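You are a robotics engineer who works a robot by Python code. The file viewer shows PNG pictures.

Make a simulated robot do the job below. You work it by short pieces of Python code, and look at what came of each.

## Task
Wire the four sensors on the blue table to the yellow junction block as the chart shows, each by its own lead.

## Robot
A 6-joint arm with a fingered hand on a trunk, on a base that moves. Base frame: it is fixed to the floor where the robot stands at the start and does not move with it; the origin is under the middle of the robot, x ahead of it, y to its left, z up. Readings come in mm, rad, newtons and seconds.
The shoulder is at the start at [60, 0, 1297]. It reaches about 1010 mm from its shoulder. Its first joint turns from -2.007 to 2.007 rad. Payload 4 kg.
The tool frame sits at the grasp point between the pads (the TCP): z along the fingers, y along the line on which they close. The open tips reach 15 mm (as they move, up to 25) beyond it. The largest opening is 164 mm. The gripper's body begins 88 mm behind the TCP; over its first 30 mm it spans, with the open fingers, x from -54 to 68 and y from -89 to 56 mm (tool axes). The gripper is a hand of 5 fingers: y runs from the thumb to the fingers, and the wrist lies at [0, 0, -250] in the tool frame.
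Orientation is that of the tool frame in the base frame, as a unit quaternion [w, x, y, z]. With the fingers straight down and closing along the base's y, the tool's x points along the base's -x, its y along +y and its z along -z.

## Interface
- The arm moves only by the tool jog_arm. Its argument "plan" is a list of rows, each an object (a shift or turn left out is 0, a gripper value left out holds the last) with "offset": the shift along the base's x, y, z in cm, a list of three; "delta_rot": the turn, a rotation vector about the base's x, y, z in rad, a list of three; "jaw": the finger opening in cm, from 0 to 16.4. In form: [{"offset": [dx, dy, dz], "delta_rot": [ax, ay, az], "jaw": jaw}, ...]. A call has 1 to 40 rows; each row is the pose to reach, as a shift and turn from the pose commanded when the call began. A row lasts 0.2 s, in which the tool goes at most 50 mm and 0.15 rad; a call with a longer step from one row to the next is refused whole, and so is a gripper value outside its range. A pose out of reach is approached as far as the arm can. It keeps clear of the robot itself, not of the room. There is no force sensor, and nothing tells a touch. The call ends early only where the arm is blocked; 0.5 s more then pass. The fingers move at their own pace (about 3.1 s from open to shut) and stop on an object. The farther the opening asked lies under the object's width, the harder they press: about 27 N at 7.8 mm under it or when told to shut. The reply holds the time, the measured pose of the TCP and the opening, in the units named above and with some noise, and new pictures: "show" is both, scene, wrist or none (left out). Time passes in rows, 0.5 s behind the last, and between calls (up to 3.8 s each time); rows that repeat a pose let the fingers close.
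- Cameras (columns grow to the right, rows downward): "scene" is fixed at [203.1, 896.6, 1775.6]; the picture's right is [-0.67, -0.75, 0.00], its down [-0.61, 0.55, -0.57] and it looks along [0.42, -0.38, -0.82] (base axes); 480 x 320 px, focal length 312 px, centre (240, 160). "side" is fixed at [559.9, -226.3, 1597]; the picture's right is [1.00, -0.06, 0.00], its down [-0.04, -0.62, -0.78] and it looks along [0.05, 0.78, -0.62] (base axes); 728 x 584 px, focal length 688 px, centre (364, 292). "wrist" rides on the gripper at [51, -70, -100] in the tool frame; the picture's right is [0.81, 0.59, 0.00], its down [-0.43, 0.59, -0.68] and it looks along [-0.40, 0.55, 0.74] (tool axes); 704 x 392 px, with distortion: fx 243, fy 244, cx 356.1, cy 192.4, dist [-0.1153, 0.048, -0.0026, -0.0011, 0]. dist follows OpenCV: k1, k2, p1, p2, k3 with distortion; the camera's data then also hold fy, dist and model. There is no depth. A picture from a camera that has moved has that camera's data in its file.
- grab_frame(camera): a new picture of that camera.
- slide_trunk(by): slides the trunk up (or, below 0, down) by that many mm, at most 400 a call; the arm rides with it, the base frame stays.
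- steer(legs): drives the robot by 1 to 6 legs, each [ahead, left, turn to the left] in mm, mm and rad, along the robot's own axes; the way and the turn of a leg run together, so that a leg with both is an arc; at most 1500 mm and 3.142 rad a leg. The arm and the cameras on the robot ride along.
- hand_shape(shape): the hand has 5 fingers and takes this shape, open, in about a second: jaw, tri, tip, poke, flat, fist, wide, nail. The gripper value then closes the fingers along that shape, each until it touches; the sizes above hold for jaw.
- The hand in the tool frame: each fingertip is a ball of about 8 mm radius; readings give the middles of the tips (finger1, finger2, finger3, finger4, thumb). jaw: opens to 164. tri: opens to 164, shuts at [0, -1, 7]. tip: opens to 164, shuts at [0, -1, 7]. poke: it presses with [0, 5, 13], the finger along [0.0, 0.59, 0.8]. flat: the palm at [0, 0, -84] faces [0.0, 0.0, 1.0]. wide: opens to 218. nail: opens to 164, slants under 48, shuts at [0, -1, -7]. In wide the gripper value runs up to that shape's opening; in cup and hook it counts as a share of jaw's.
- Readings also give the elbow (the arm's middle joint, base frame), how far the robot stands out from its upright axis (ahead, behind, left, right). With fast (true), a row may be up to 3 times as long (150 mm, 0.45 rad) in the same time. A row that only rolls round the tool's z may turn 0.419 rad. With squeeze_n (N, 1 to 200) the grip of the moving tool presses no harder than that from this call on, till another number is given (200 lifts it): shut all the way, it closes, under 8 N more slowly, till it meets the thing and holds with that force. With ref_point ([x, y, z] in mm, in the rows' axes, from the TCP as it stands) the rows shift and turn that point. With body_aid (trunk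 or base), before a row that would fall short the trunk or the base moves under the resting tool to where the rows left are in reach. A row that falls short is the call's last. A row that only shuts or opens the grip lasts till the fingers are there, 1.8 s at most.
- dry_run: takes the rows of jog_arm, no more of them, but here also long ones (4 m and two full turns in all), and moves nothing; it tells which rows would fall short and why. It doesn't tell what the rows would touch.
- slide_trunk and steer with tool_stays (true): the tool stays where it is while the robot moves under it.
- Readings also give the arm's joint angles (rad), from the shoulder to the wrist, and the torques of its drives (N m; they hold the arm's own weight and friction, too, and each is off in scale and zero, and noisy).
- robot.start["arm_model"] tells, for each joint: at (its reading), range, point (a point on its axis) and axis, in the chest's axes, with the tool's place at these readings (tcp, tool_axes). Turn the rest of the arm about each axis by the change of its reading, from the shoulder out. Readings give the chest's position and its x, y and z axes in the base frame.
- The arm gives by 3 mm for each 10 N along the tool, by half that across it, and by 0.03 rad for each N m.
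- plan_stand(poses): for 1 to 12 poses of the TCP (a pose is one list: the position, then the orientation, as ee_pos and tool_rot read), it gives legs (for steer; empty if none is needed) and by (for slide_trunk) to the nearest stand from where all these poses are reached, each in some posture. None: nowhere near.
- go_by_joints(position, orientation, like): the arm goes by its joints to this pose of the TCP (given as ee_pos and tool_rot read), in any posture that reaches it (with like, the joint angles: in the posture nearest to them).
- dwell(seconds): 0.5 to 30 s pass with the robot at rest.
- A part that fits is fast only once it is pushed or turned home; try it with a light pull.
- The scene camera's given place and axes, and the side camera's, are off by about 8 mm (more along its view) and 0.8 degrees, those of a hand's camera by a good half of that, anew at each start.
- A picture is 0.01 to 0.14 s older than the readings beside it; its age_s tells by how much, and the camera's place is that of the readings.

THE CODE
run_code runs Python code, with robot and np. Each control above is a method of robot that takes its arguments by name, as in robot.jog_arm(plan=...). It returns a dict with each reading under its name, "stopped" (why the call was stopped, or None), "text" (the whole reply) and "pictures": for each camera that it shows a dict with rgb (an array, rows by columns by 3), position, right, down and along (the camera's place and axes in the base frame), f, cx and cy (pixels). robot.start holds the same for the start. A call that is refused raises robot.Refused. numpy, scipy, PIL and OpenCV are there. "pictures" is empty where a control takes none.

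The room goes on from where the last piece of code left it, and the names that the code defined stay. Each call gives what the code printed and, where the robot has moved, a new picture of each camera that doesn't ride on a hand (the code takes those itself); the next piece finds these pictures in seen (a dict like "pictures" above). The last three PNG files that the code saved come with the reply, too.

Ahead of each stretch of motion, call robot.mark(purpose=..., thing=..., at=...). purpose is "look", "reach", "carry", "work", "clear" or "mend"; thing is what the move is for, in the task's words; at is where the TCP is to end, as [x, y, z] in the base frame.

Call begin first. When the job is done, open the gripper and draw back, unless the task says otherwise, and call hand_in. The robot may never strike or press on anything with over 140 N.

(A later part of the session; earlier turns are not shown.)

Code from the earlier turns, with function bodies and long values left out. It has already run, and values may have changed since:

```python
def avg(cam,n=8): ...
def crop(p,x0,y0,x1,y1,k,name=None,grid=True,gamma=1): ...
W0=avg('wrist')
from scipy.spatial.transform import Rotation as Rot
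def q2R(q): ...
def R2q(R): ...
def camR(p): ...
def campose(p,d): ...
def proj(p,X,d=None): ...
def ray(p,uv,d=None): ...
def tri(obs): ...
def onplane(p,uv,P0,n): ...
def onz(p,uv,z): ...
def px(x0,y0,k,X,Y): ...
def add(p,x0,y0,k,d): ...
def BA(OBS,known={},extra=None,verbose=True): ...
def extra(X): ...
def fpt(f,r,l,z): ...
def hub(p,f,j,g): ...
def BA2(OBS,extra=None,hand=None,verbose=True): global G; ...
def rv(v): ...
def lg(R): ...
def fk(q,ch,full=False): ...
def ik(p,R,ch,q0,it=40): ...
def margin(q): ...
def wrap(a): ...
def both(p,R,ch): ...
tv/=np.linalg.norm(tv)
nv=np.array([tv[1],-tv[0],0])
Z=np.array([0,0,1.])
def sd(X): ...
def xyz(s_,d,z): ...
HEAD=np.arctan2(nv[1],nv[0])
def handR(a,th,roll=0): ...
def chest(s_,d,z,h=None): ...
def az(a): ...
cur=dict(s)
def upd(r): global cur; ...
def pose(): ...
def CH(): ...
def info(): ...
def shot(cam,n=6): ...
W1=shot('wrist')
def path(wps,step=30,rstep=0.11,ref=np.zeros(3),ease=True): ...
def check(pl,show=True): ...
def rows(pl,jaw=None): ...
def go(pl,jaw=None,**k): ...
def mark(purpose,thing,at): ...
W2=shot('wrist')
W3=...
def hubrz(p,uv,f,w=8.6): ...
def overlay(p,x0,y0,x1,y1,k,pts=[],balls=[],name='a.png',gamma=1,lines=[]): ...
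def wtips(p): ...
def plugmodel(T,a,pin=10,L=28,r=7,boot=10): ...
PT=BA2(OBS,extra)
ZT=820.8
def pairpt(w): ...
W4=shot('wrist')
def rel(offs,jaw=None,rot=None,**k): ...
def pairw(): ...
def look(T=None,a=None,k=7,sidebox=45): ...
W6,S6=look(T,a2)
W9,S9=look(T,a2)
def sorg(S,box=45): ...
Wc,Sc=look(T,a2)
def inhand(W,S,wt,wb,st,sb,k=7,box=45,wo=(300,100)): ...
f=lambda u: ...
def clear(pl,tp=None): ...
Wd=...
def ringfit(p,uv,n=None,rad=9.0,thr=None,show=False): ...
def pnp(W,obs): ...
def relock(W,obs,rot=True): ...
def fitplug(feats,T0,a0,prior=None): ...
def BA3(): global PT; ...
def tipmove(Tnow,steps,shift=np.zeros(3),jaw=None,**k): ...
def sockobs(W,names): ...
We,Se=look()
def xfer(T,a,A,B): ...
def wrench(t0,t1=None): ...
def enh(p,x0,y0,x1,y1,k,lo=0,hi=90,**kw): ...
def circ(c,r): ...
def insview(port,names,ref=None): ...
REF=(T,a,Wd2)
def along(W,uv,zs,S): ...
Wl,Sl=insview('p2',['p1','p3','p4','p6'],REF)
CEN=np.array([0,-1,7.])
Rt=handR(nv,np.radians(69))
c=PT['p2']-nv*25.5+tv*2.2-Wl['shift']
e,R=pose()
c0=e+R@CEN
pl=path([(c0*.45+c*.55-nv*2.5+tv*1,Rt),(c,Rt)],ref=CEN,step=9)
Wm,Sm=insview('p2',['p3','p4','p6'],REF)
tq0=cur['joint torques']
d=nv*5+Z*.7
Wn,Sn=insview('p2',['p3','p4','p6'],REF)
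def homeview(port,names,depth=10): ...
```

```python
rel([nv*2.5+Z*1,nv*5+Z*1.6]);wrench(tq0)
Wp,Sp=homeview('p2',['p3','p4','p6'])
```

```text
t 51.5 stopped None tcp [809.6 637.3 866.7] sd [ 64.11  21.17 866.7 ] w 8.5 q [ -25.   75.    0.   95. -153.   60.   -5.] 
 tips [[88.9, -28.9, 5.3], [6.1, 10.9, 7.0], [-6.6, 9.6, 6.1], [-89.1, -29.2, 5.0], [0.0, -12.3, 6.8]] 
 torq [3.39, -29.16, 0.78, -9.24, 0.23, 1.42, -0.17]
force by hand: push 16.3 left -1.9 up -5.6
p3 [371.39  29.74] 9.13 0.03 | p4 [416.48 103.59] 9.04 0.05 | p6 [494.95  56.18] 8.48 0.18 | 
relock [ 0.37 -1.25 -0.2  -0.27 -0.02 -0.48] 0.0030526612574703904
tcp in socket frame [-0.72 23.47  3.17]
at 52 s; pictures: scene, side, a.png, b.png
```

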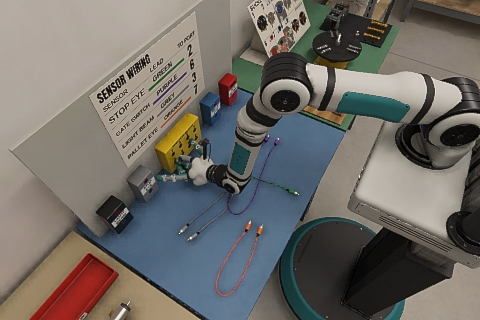

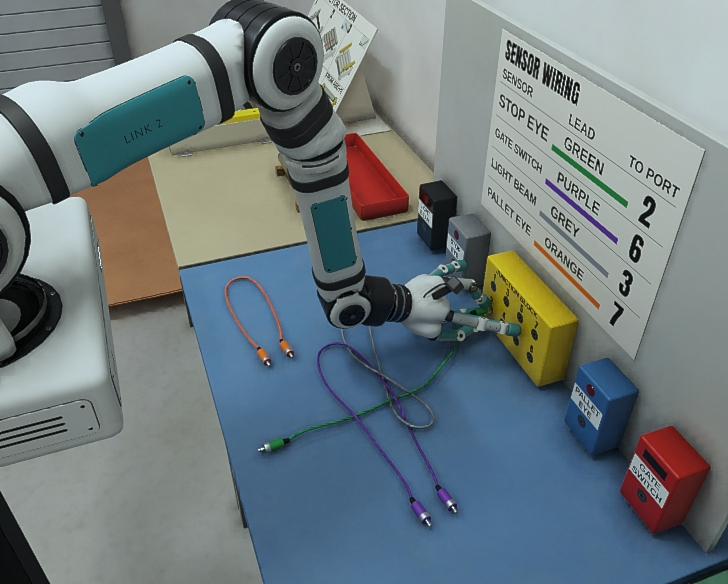

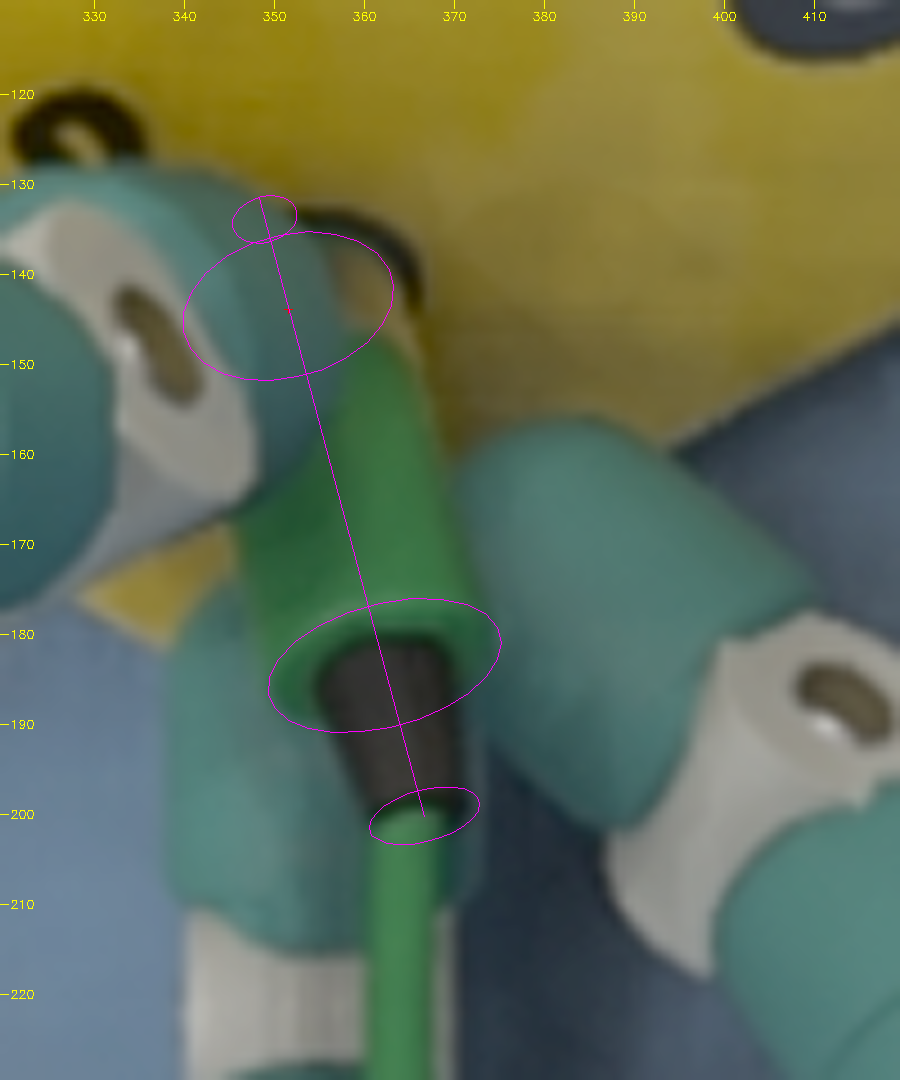

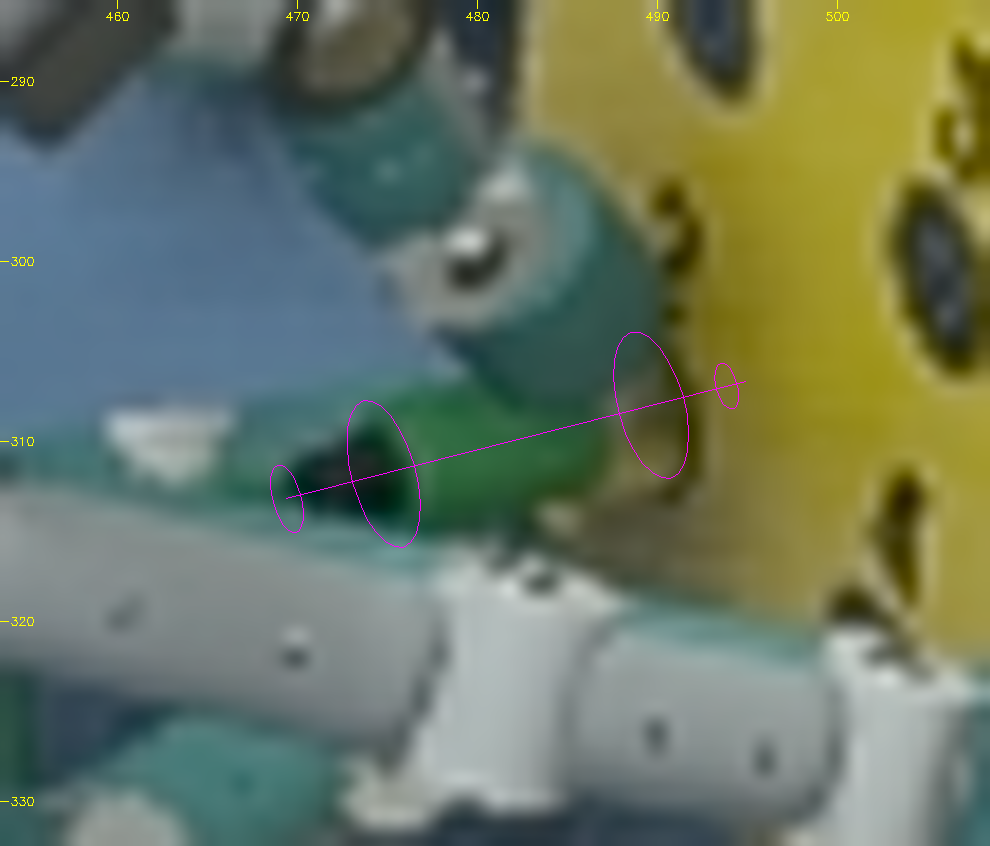

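```python
rel([nv*3+Z*.8]);wrench(tq0)
Wq,Sq=homeview('p2',['p3','p4'])
```

```text
t 52.0 stopped None tcp [811.4 637.2 867.2] sd [ 63.49  19.48 867.2 ] w 8.6 q [ -25.   75.    0.   94. -152.   60.   -6.] 
 tips [[89.5, -28.0, 5.3], [7.1, 10.2, 7.8], [-7.6, 10.5, 6.8], [-89.1, -29.2, 5.0], [-0.3, -12.3, 5.5]] 
 torq [2.75, -30.29, 0.87, -11.88, -0.21, 1.72, -0.23]
force by hand: push 20.7 left -0.1 up -5.9
p3 [373.05  31.47] 9.11 0.01 | p4 [417.54 104.96] 9.03 0.06 | 
relock [-0.26  0.02 -0.23 -0.91 -0.12  0.04] 0.012238388141611269
tcp in socket frame [ 0.06 22.01  3.64]
at 52 s; pictures: scene, side, a.png, b.png
```

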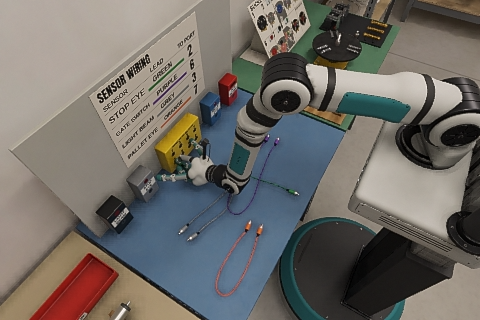

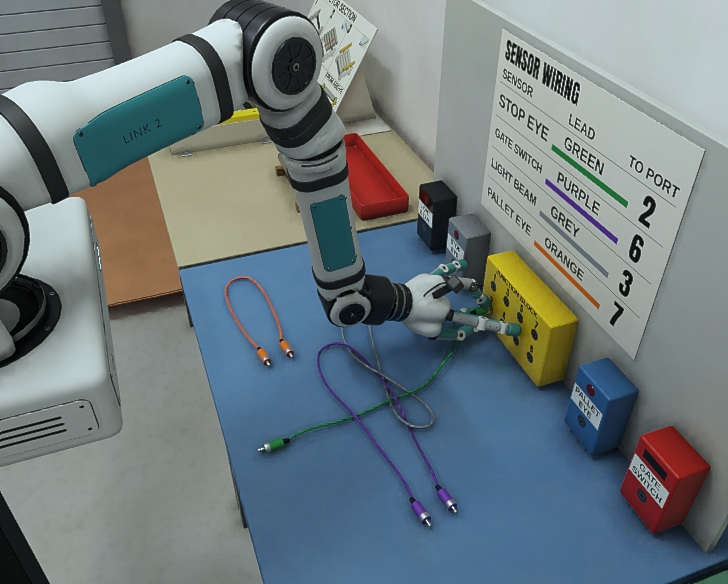

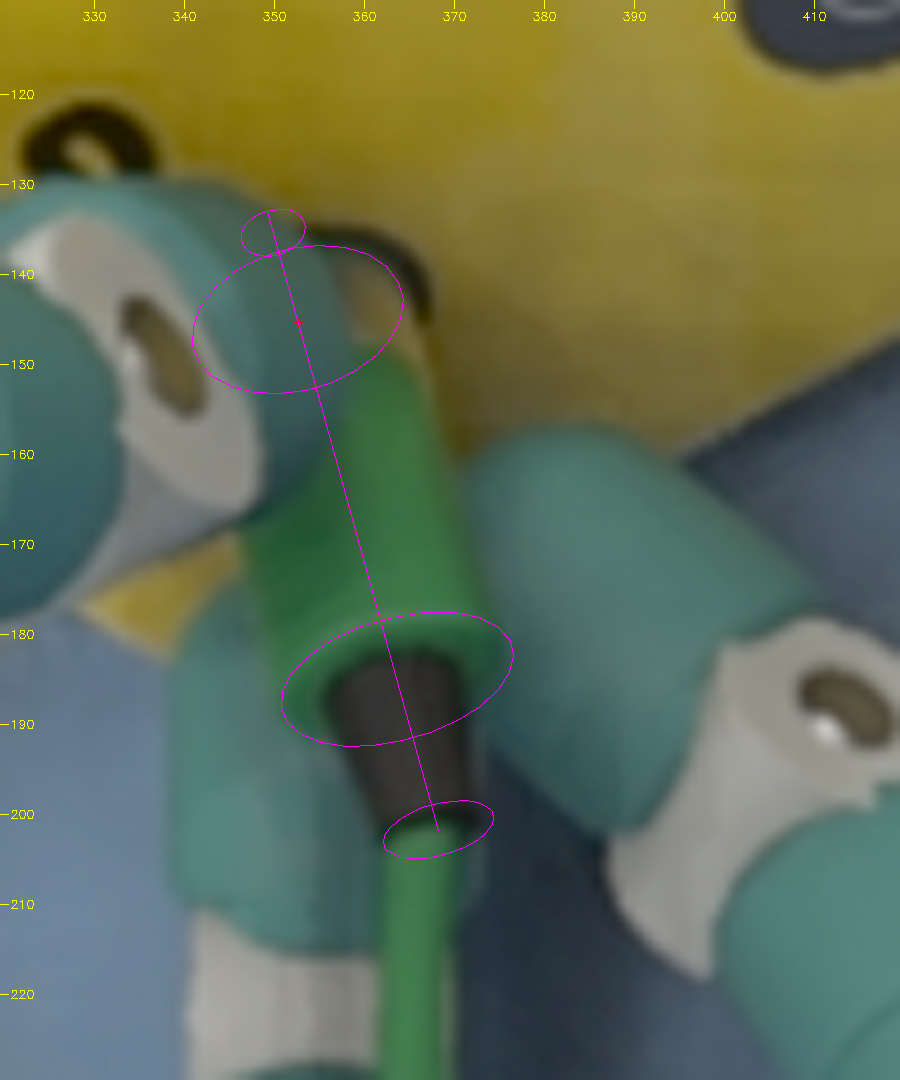

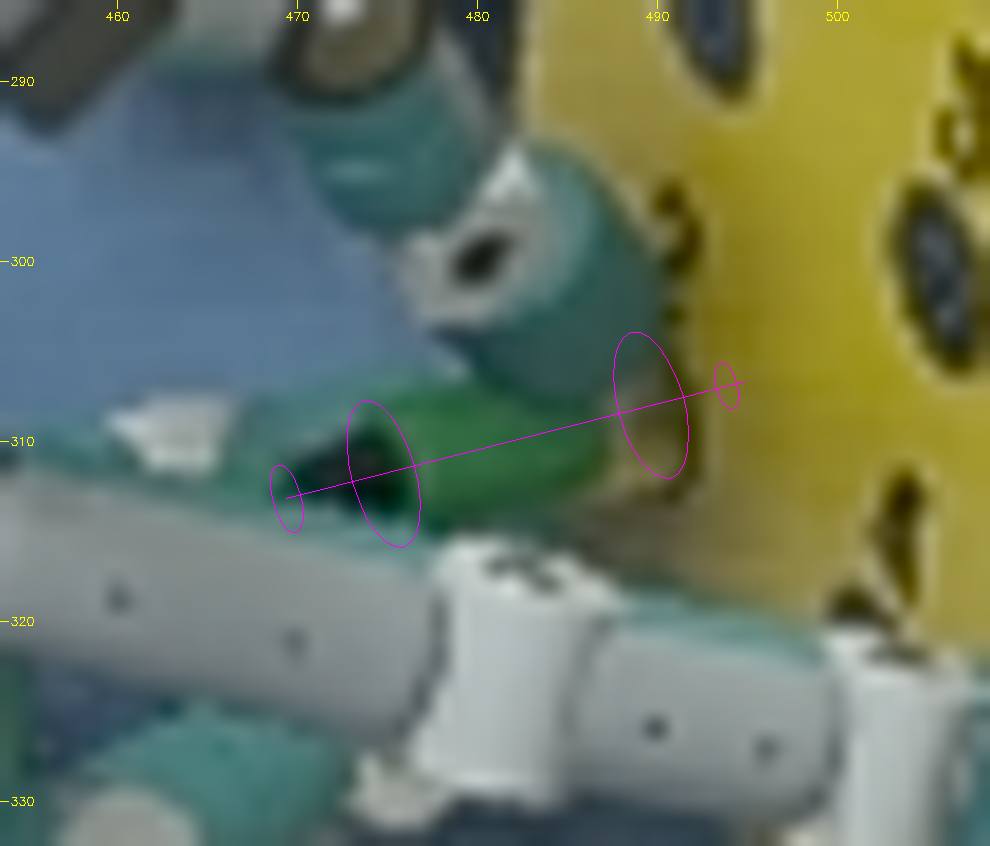

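```python
rel([-nv*7-Z*.5,-nv*12.5-Z*1]);wrench(tq0)
Wr,Sr=homeview('p2',['p3','p4'])
```

```text
t 52.6 stopped None tcp [809.6 636.5 866.2] sd [ 63.34  21.4  866.2 ] w 8.2 q [ -25.   75.    0.   95. -153.   61.   -5.] 
 tips [[88.8, -28.4, 4.7], [7.1, 10.2, 7.8], [-7.3, 8.9, 7.7], [-89.1, -29.2, 5.0], [-0.3, -12.3, 5.5]] 
 torq [-0.31, -24.13, 0.8, -3.2, 0.04, 0.52, -0.05]
force by hand: push 0.1 left -0.9 up -2.4
p3 [371.98  30.29] 9.01 0.01 | p4 [417.02 103.78] 8.93 0.07 | 
relock [-1.4   0.63 -2.19 -0.42  0.93  0.4 ] 0.0071005538862038975
tcp in socket frame [ 0.83 24.85  0.68]
at 53 s; pictures: scene, side, a.png, b.png
```

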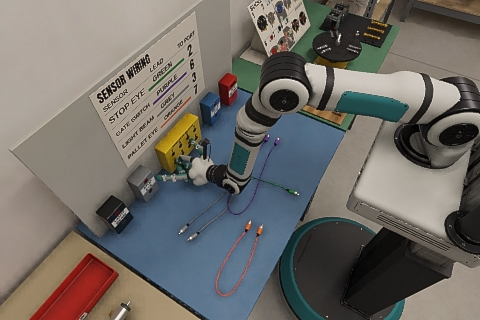

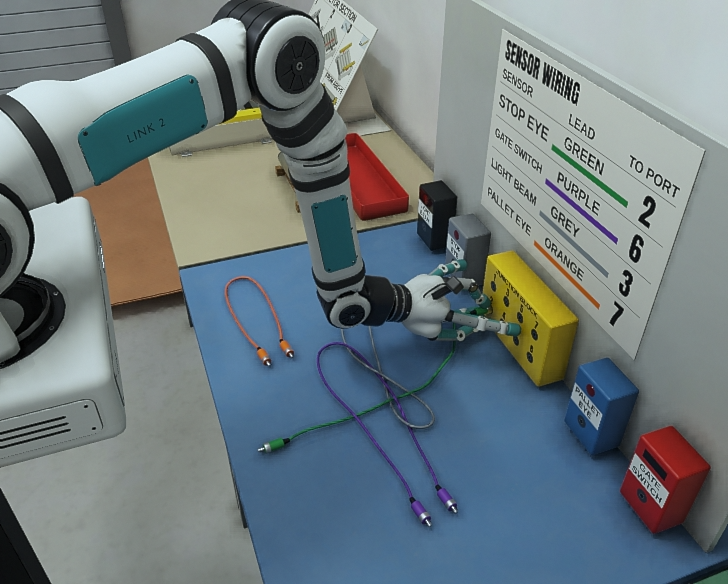

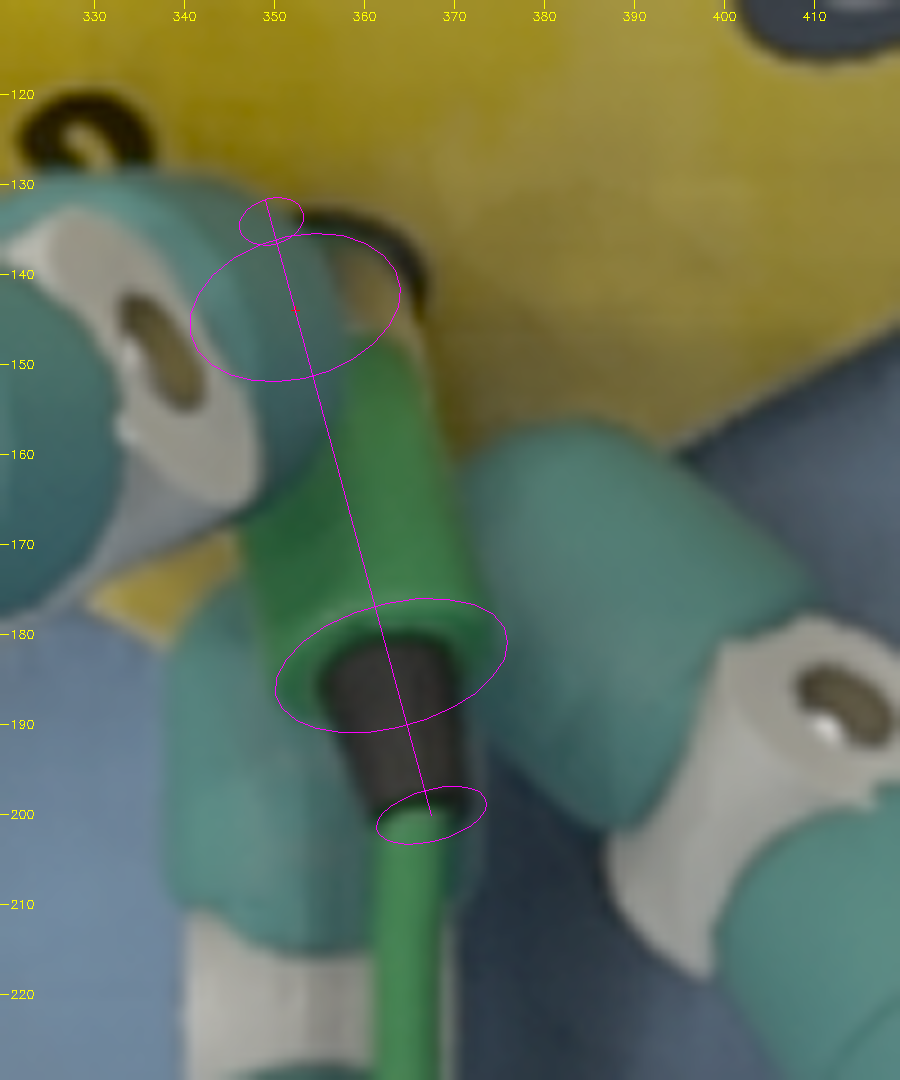

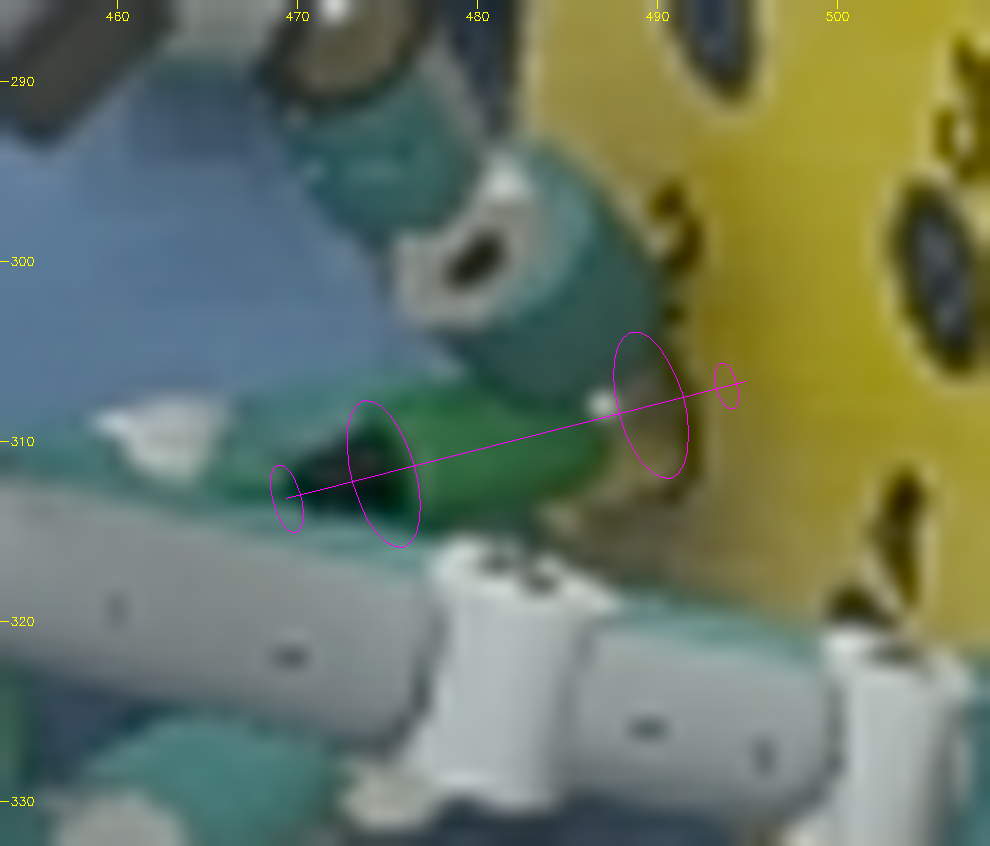

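```python
rel([-nv*2.2]);wrench(tq0)
Wr,Sr=homeview('p2',['p3','p4'])
crop(Sr,240,260,480,540,4,'c.png')
```

```text
t 53.1 stopped None tcp [807.4 638.1 867.5] sd [ 65.51  23.04 867.5 ] w 8.0 q [ -25.   75.    0.   96. -153.   61.   -5.] 
 tips [[88.8, -28.4, 4.7], [7.1, 10.2, 7.8], [-7.3, 8.9, 7.7], [-89.1, -29.2, 5.0], [0.9, -12.7, 7.1]] 
 torq [-1.64, -23.18, 0.87, -1.4, -0.08, 0.46, -0.05]
force by hand: push -5.6 left -0.5 up -0.3
p3 [372.07  30.32] 9.11 0.02 | p4 [416.84 103.42] 9.04 0.05 | 
relock [ 0.   -0.55 -0.62 -1.71 -0.39 -0.19] 0.019999592774752273
tcp in socket frame [ 1.46 25.49  3.54]
at 53 s; pictures: scene, side, a.png, b.png, c.png
```

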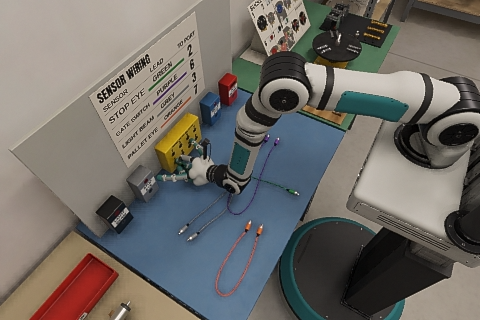

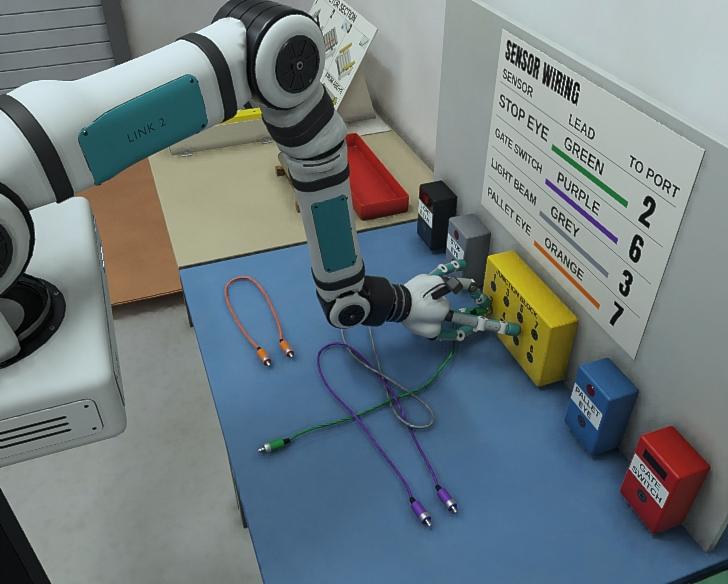

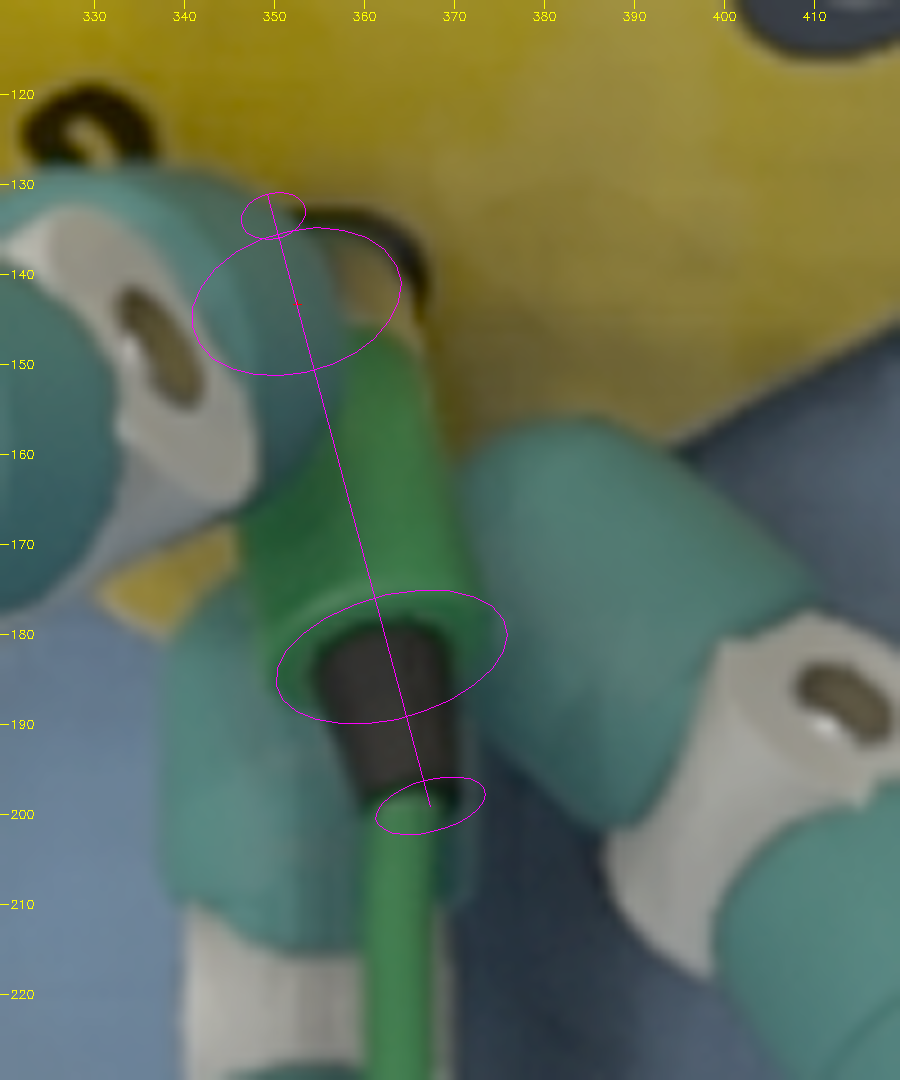

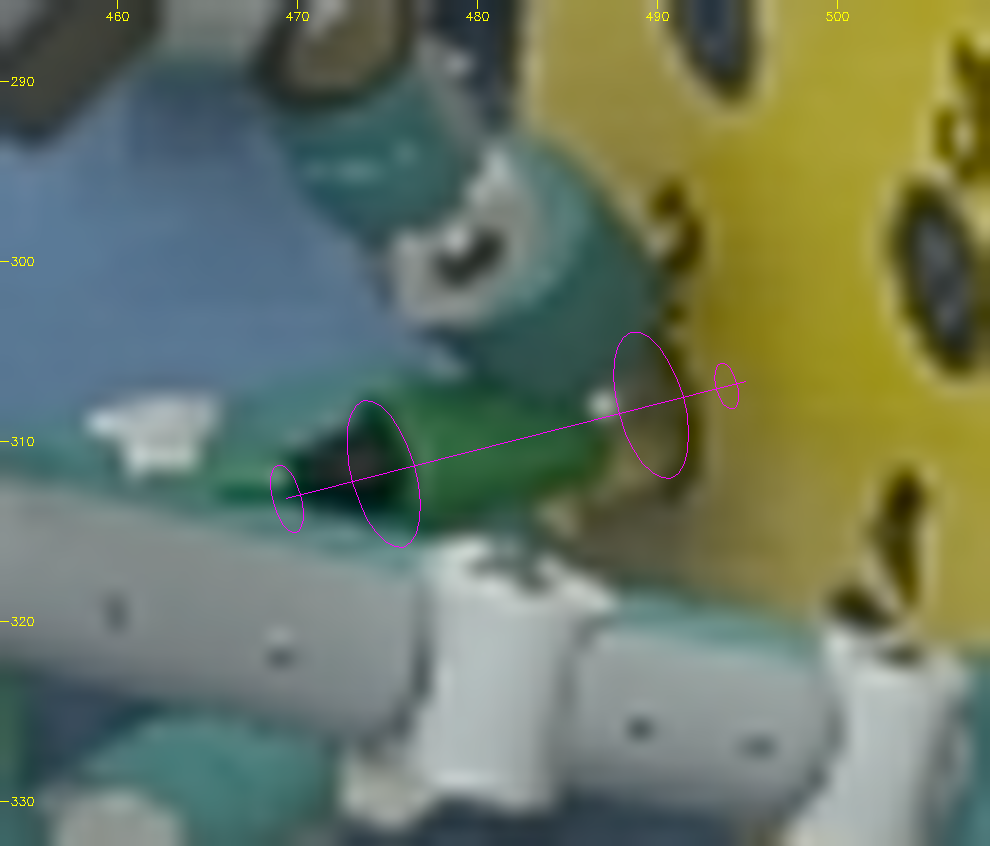

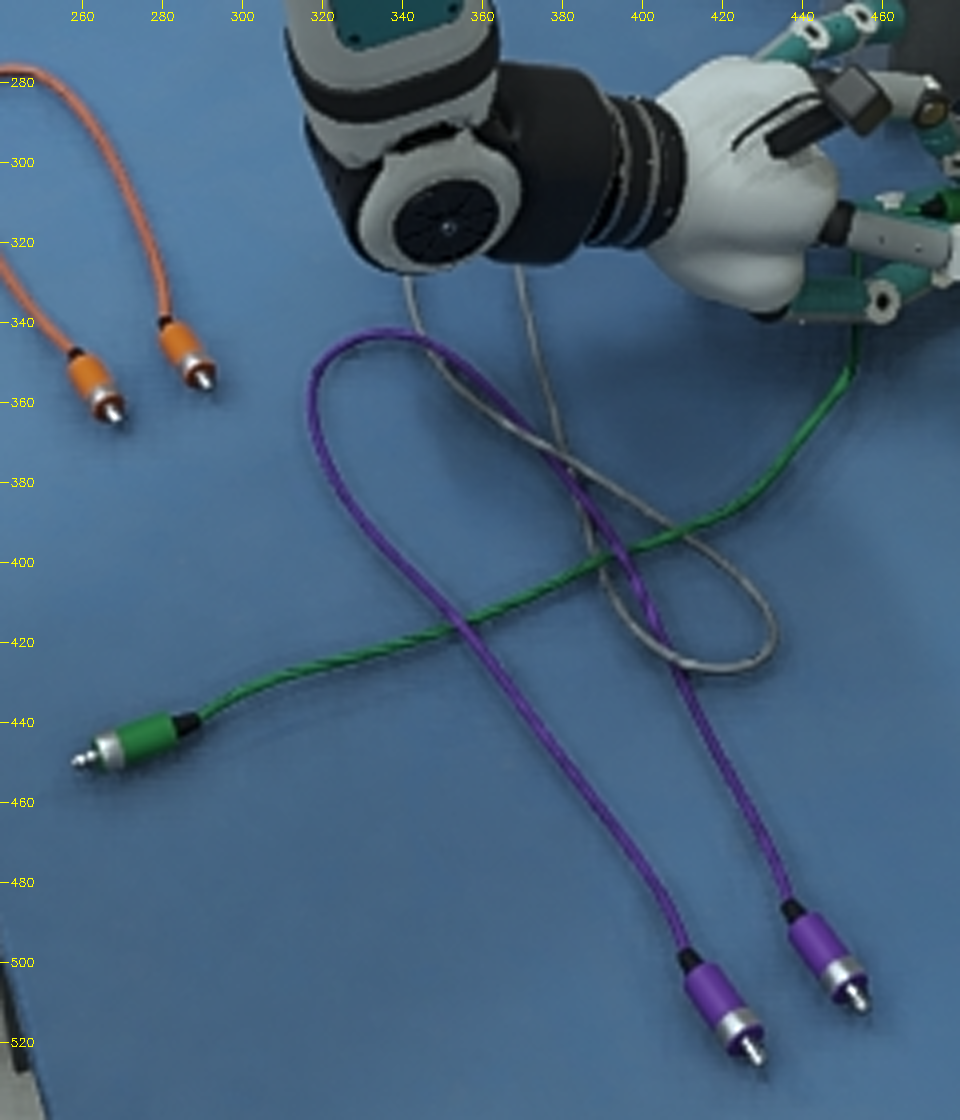

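```python
def tablepose(p,tip,boot):
    T=onz(p,tip,ZT+7);b=onz(p,boot,ZT+7);L=np.linalg.norm(T-b);a=(T-b)/L;T=(T+b)/2+24*a
    print('tip',sd(T),'len',round(L,1),'az rel',np.degrees(wrap(np.arctan2(a[1],a[0])-HEAD)).round(1));return T,a
T,a=tablepose(Sr,(257.2,450.1),(289.3,439.3))
overlay(Sr,250,425,305,465,18,lines=plugmodel(T,a),name='a.png')
def azi(a): return np.arctan2(a[1],a[0])
def pickpose(T,a,th,h,back=34.3):
    """pair point (w=42) h mm above its table-touch height"""
    P=T-(back+2.6)*a;P[2]=ZT+8.5+h;return P,handR(a,np.radians(th))
e,R=pose();pp=pairpt(42);p0=e+R@pp
P,Rg=pickpose(T,a,49,14)
a0=HEAD;a1=azi(a);a1=a1 if a1<a0 else a1-2*np.pi
f=lambda u:az(a0+(a1-a0)*u)
wps=[(p0-nv*22+Z*30,handR(nv,np.radians(65))),(p0-nv*55+Z*75-tv*10,handR(f(.1),np.radians(58))),(xyz(-40,250,940),handR(f(.55),np.radians(50))),(P+Z*35,handR(f(.95),np.radians(49))),(P,Rg)]
pl=path(wps,ref=pp,step=32,rstep=.113);m,Q=check(pl);clear(pl)
```

```text
tip [-60.43 430.54 827.8 ] len 47.5 az rel -176.9
rows 36 margin deg 10.1 err 0.0 max dq 0.18 min|j6| 49.0 end q [-10.  64.   0. 103.   6.  61.   2.] wrist min d,z 216.0 959.0
tips min d [10. 21. 20.  9. 13.] min z [884. 852. 854. 884. 870.]
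at 53 s; pictures: a.png
```

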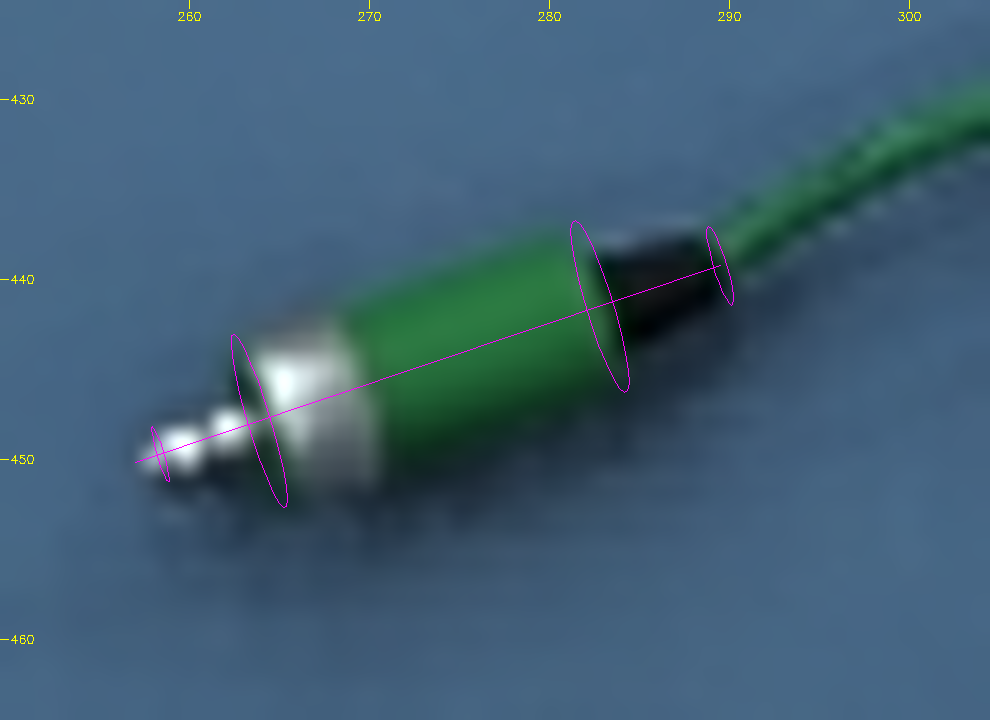

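```python
def release(thing,unload=2.0):
    mark('clear',thing,pose()[0]-nv*30+Z*30)
    rel([nv*unload,nv*(unload-1),nv*(unload-4),nv*(unload-9)+Z*4],jaw=[22,32,42,42])
release('green lead')
e,R=pose();p0=e+R@pp
wps=[(p0-nv*14+Z*30,handR(nv,np.radians(65))),(p0-nv*48+Z*75-tv*10,handR(f(.1),np.radians(58))),(xyz(-40,250,940),handR(f(.55),np.radians(50))),(P+Z*35,handR(f(.95),np.radians(49))),(P,Rg)]
pl=path(wps,ref=pp,step=32,rstep=.113);m,Q=check(pl);clear(pl)
mark('reach','green lead',pl[-1][0])
if m>.03 and len(pl)<=40:
    go(pl,42)
    W,S=look(T,a)
    u,v=proj(S,PT['p2']).astype(int);overlay(S,u-45,v-22,u+20,v+35,15,lines=plugmodel(PT['p2']+10*nv,nv),name='c.png',gamma=.7)
```

```text
t 55.1 stopped None tcp [798.4 634.7 870.6] sd [ 64.89  32.64 870.6 ] w 42.7 q [ -25.   74.    0.   98. -153.   61.   -4.] 
 tips [[113.6, -37.0, -10.8], [17.1, 23.6, 6.2], [-17.8, 22.7, 7.6], [-111.8, -36.3, -11.0], [-0.2, -29.2, 6.0]] 
 torq [-1.19, -25.62, 0.88, -4.77, -0.03, 1.11, -0.1]
rows 36 margin deg 10.0 err 0.0 max dq 0.18 min|j6| 49.0 end q [-10.  64.   0. 103.   6.  62.   2.] wrist min d,z 216.0 964.0
tips min d [30. 36. 35. 31. 17.] min z [900. 843. 843. 900. 883.]
t 62.7 stopped None tcp [479.4 406.4 866.7] sd [-60.5  404.34 866.7 ] w 42.4 q [-10.  64.   0. 103.   6.  62.   2.] 
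 tips [[113.6, -37.0, -10.8], [17.1, 23.6, 6.2], [-17.8, 22.7, 7.6], [-111.8, -36.3, -11.0], [-0.2, -29.2, 6.0]] 
 torq [-0.71, -23.12, 1.04, -3.25, 0.05, 0.94, -0.09]
 miss [ 0.27 -1.5   1.43] [-0.45 -0.11 -0.08]
at 63 s; pictures: scene, side, a.png, b.png, c.png
```

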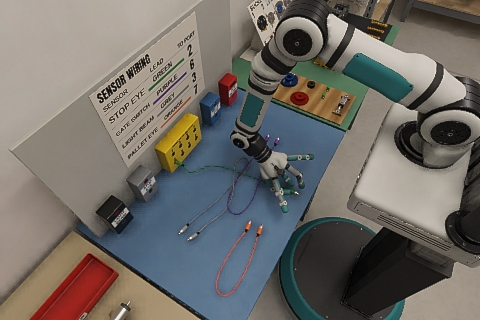

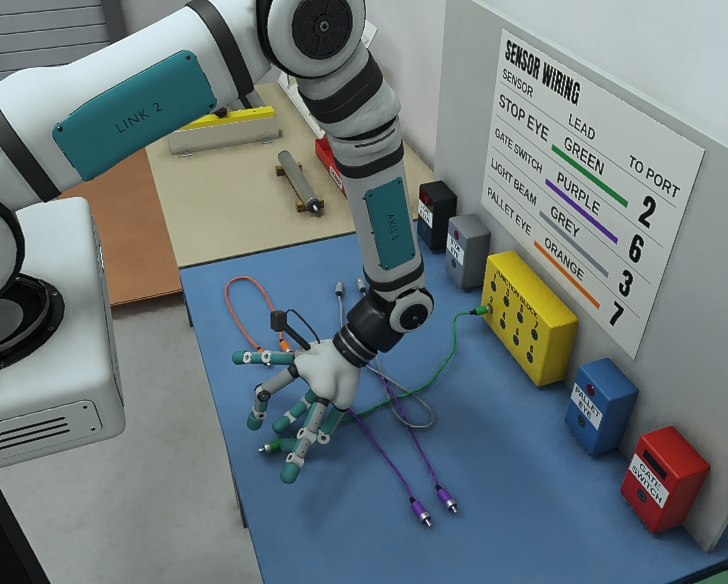

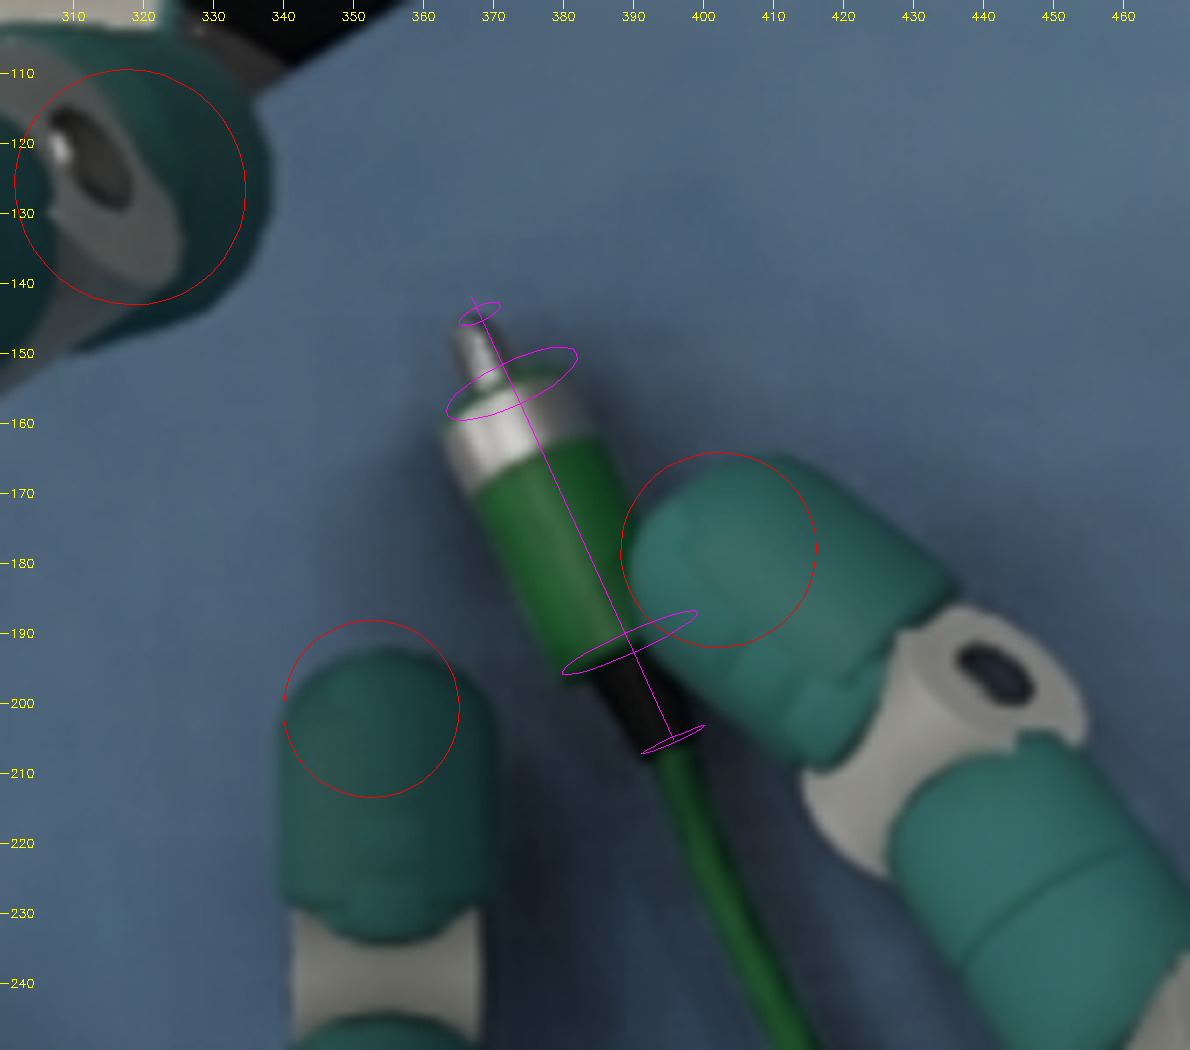

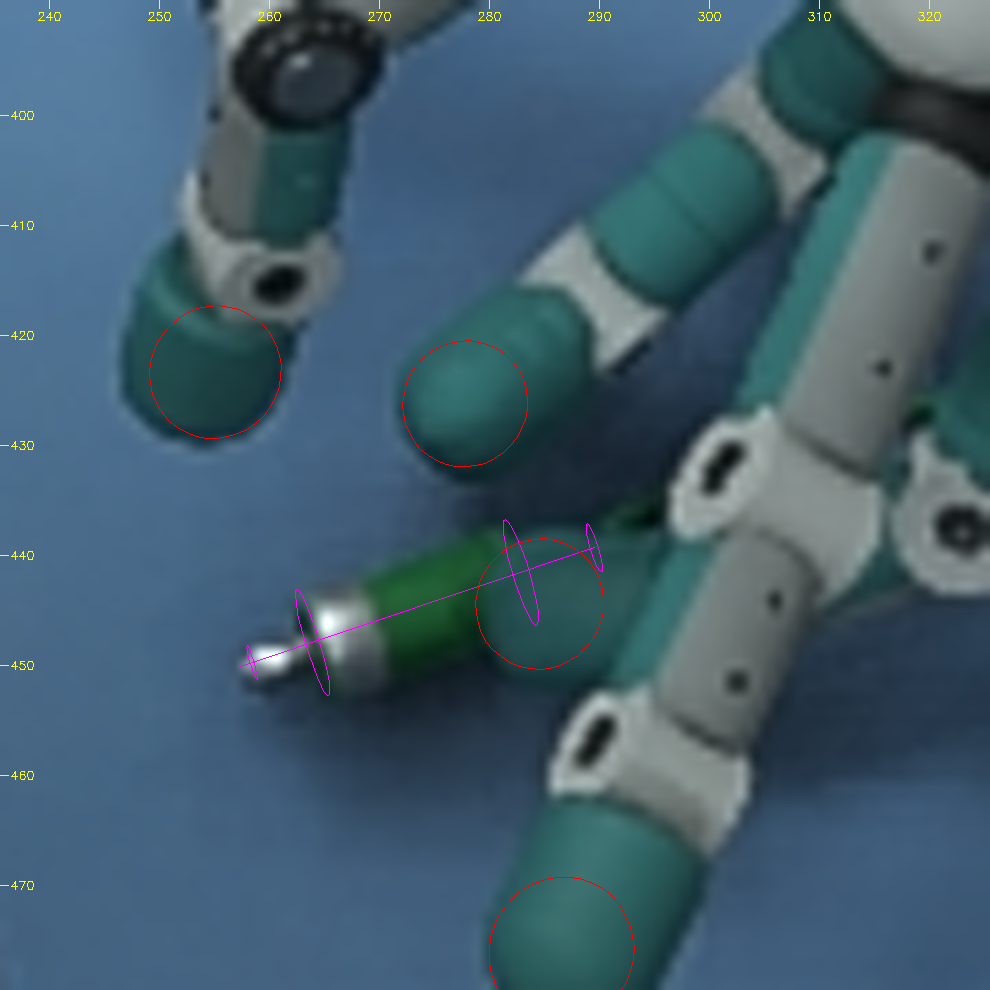

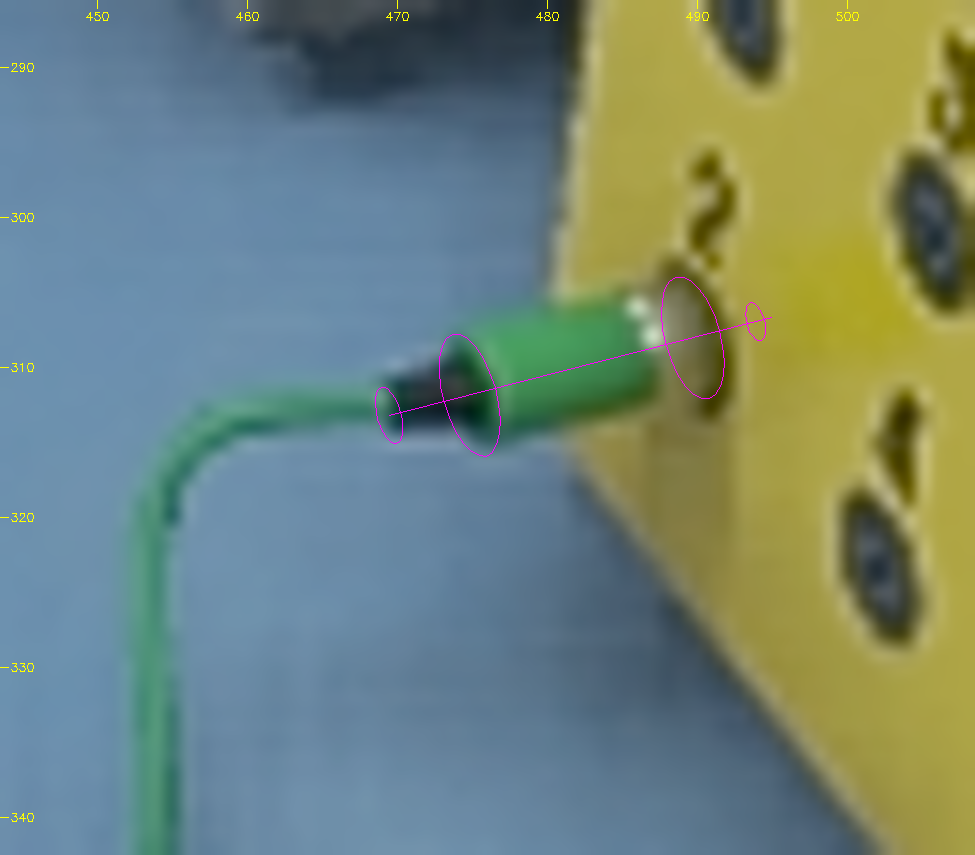

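```python
WS=[W0,W1,W2,W3,W4,W6,W9,Wc,Wd,We,Wm,W]
MP=np.mean([v['pose'][1].T@(v['position']-v['pose'][0]) for v in WS],0)
MR=Rot.from_matrix([v['pose'][1].T@camR(v) for v in WS]).mean().as_matrix();print(MP)
def toolpose(W):
    R=camR(W)@MR.T;return np.array(W['position'])-R@MP,R
def pickdelta(W,tip,boot,back=34.3):
    T,a=tablepose(W,tip,boot);e,R=toolpose(W);P=e+R@pairpt(42)
    d=T-(back+2.0)*a-P;d[2]=0
    fw=R@[0,-1,1];dyaw=wrap(azi(a)-azi(fw))
    zt=(P[2]+(W['pose'][0]+W['pose'][1]@pairpt(42))[2])/2
    print('shift along',round(d@a,1),'left',round(d@np.cross(Z,a),1),'yaw',np.degrees(dyaw).round(1),'pair z',round(zt,1));return T,a,d,dyaw,zt
def pinch(d,dyaw,zt,touch=829.3,press=5.8,sq=6,lift=10):
    h=zt-touch;w=Z*dyaw;e,R=pose();C=e+R@pairpt(42)
    st=[(d-Z*h*.45,w),(d-Z*(h-1),w),(d-Z*(h+2),w),(d-Z*(h+press-1.3),w),(d-Z*(h+press),w),(d-Z*(h+press-.2),w),(d-Z*(h+press-.4),w),(d-Z*(h+press-.6),w),(d-Z*(h+press-.8),w),(d-Z*(h+press-1),w),(d-Z*(h+press-1.2),w)]
    jw=[42,42,42,35,30,26,26,26,21,16,16]
    if lift: st+=[(d-Z*(h+press-4),w),(d-Z*(h+press-8),w),(d-Z*(h+press-lift-3),w)];jw+=[16]*3
    tipmove(C,st,jaw=jw,squeeze_n=sq)
T,a,d,dyaw,zt=pickdelta(W,px(300,100,7,463,318),px(300,100,7,668,757))
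pinch(d,dyaw,zt)
W,S=look(T,a)
```

```text
[  50.97  -70.05 -100.33]
tip [-62.08 429.05 827.8 ] len 47.8 az rel -176.1
shift along 0.7 left 0.1 yaw 1.0 pair z 845.0
t 72.9 stopped None tcp [479.6 407.8 859.2] sd [-59.22 403.74 859.2 ] w 24.1 q [-10.  65.   0. 103.   5.  61.   2.] 
 tips [[88.7, -28.2, 4.6], [12.9, 13.5, 4.6], [-12.1, 11.7, 5.0], [-94.5, -30.7, 2.2], [-0.4, -14.9, 2.6]] 
 torq [-0.72, -22.97, 0.72, -2.94, -0.07, 0.92, -0.13]
at 75 s; pictures: scene, side, a.png, b.png
```

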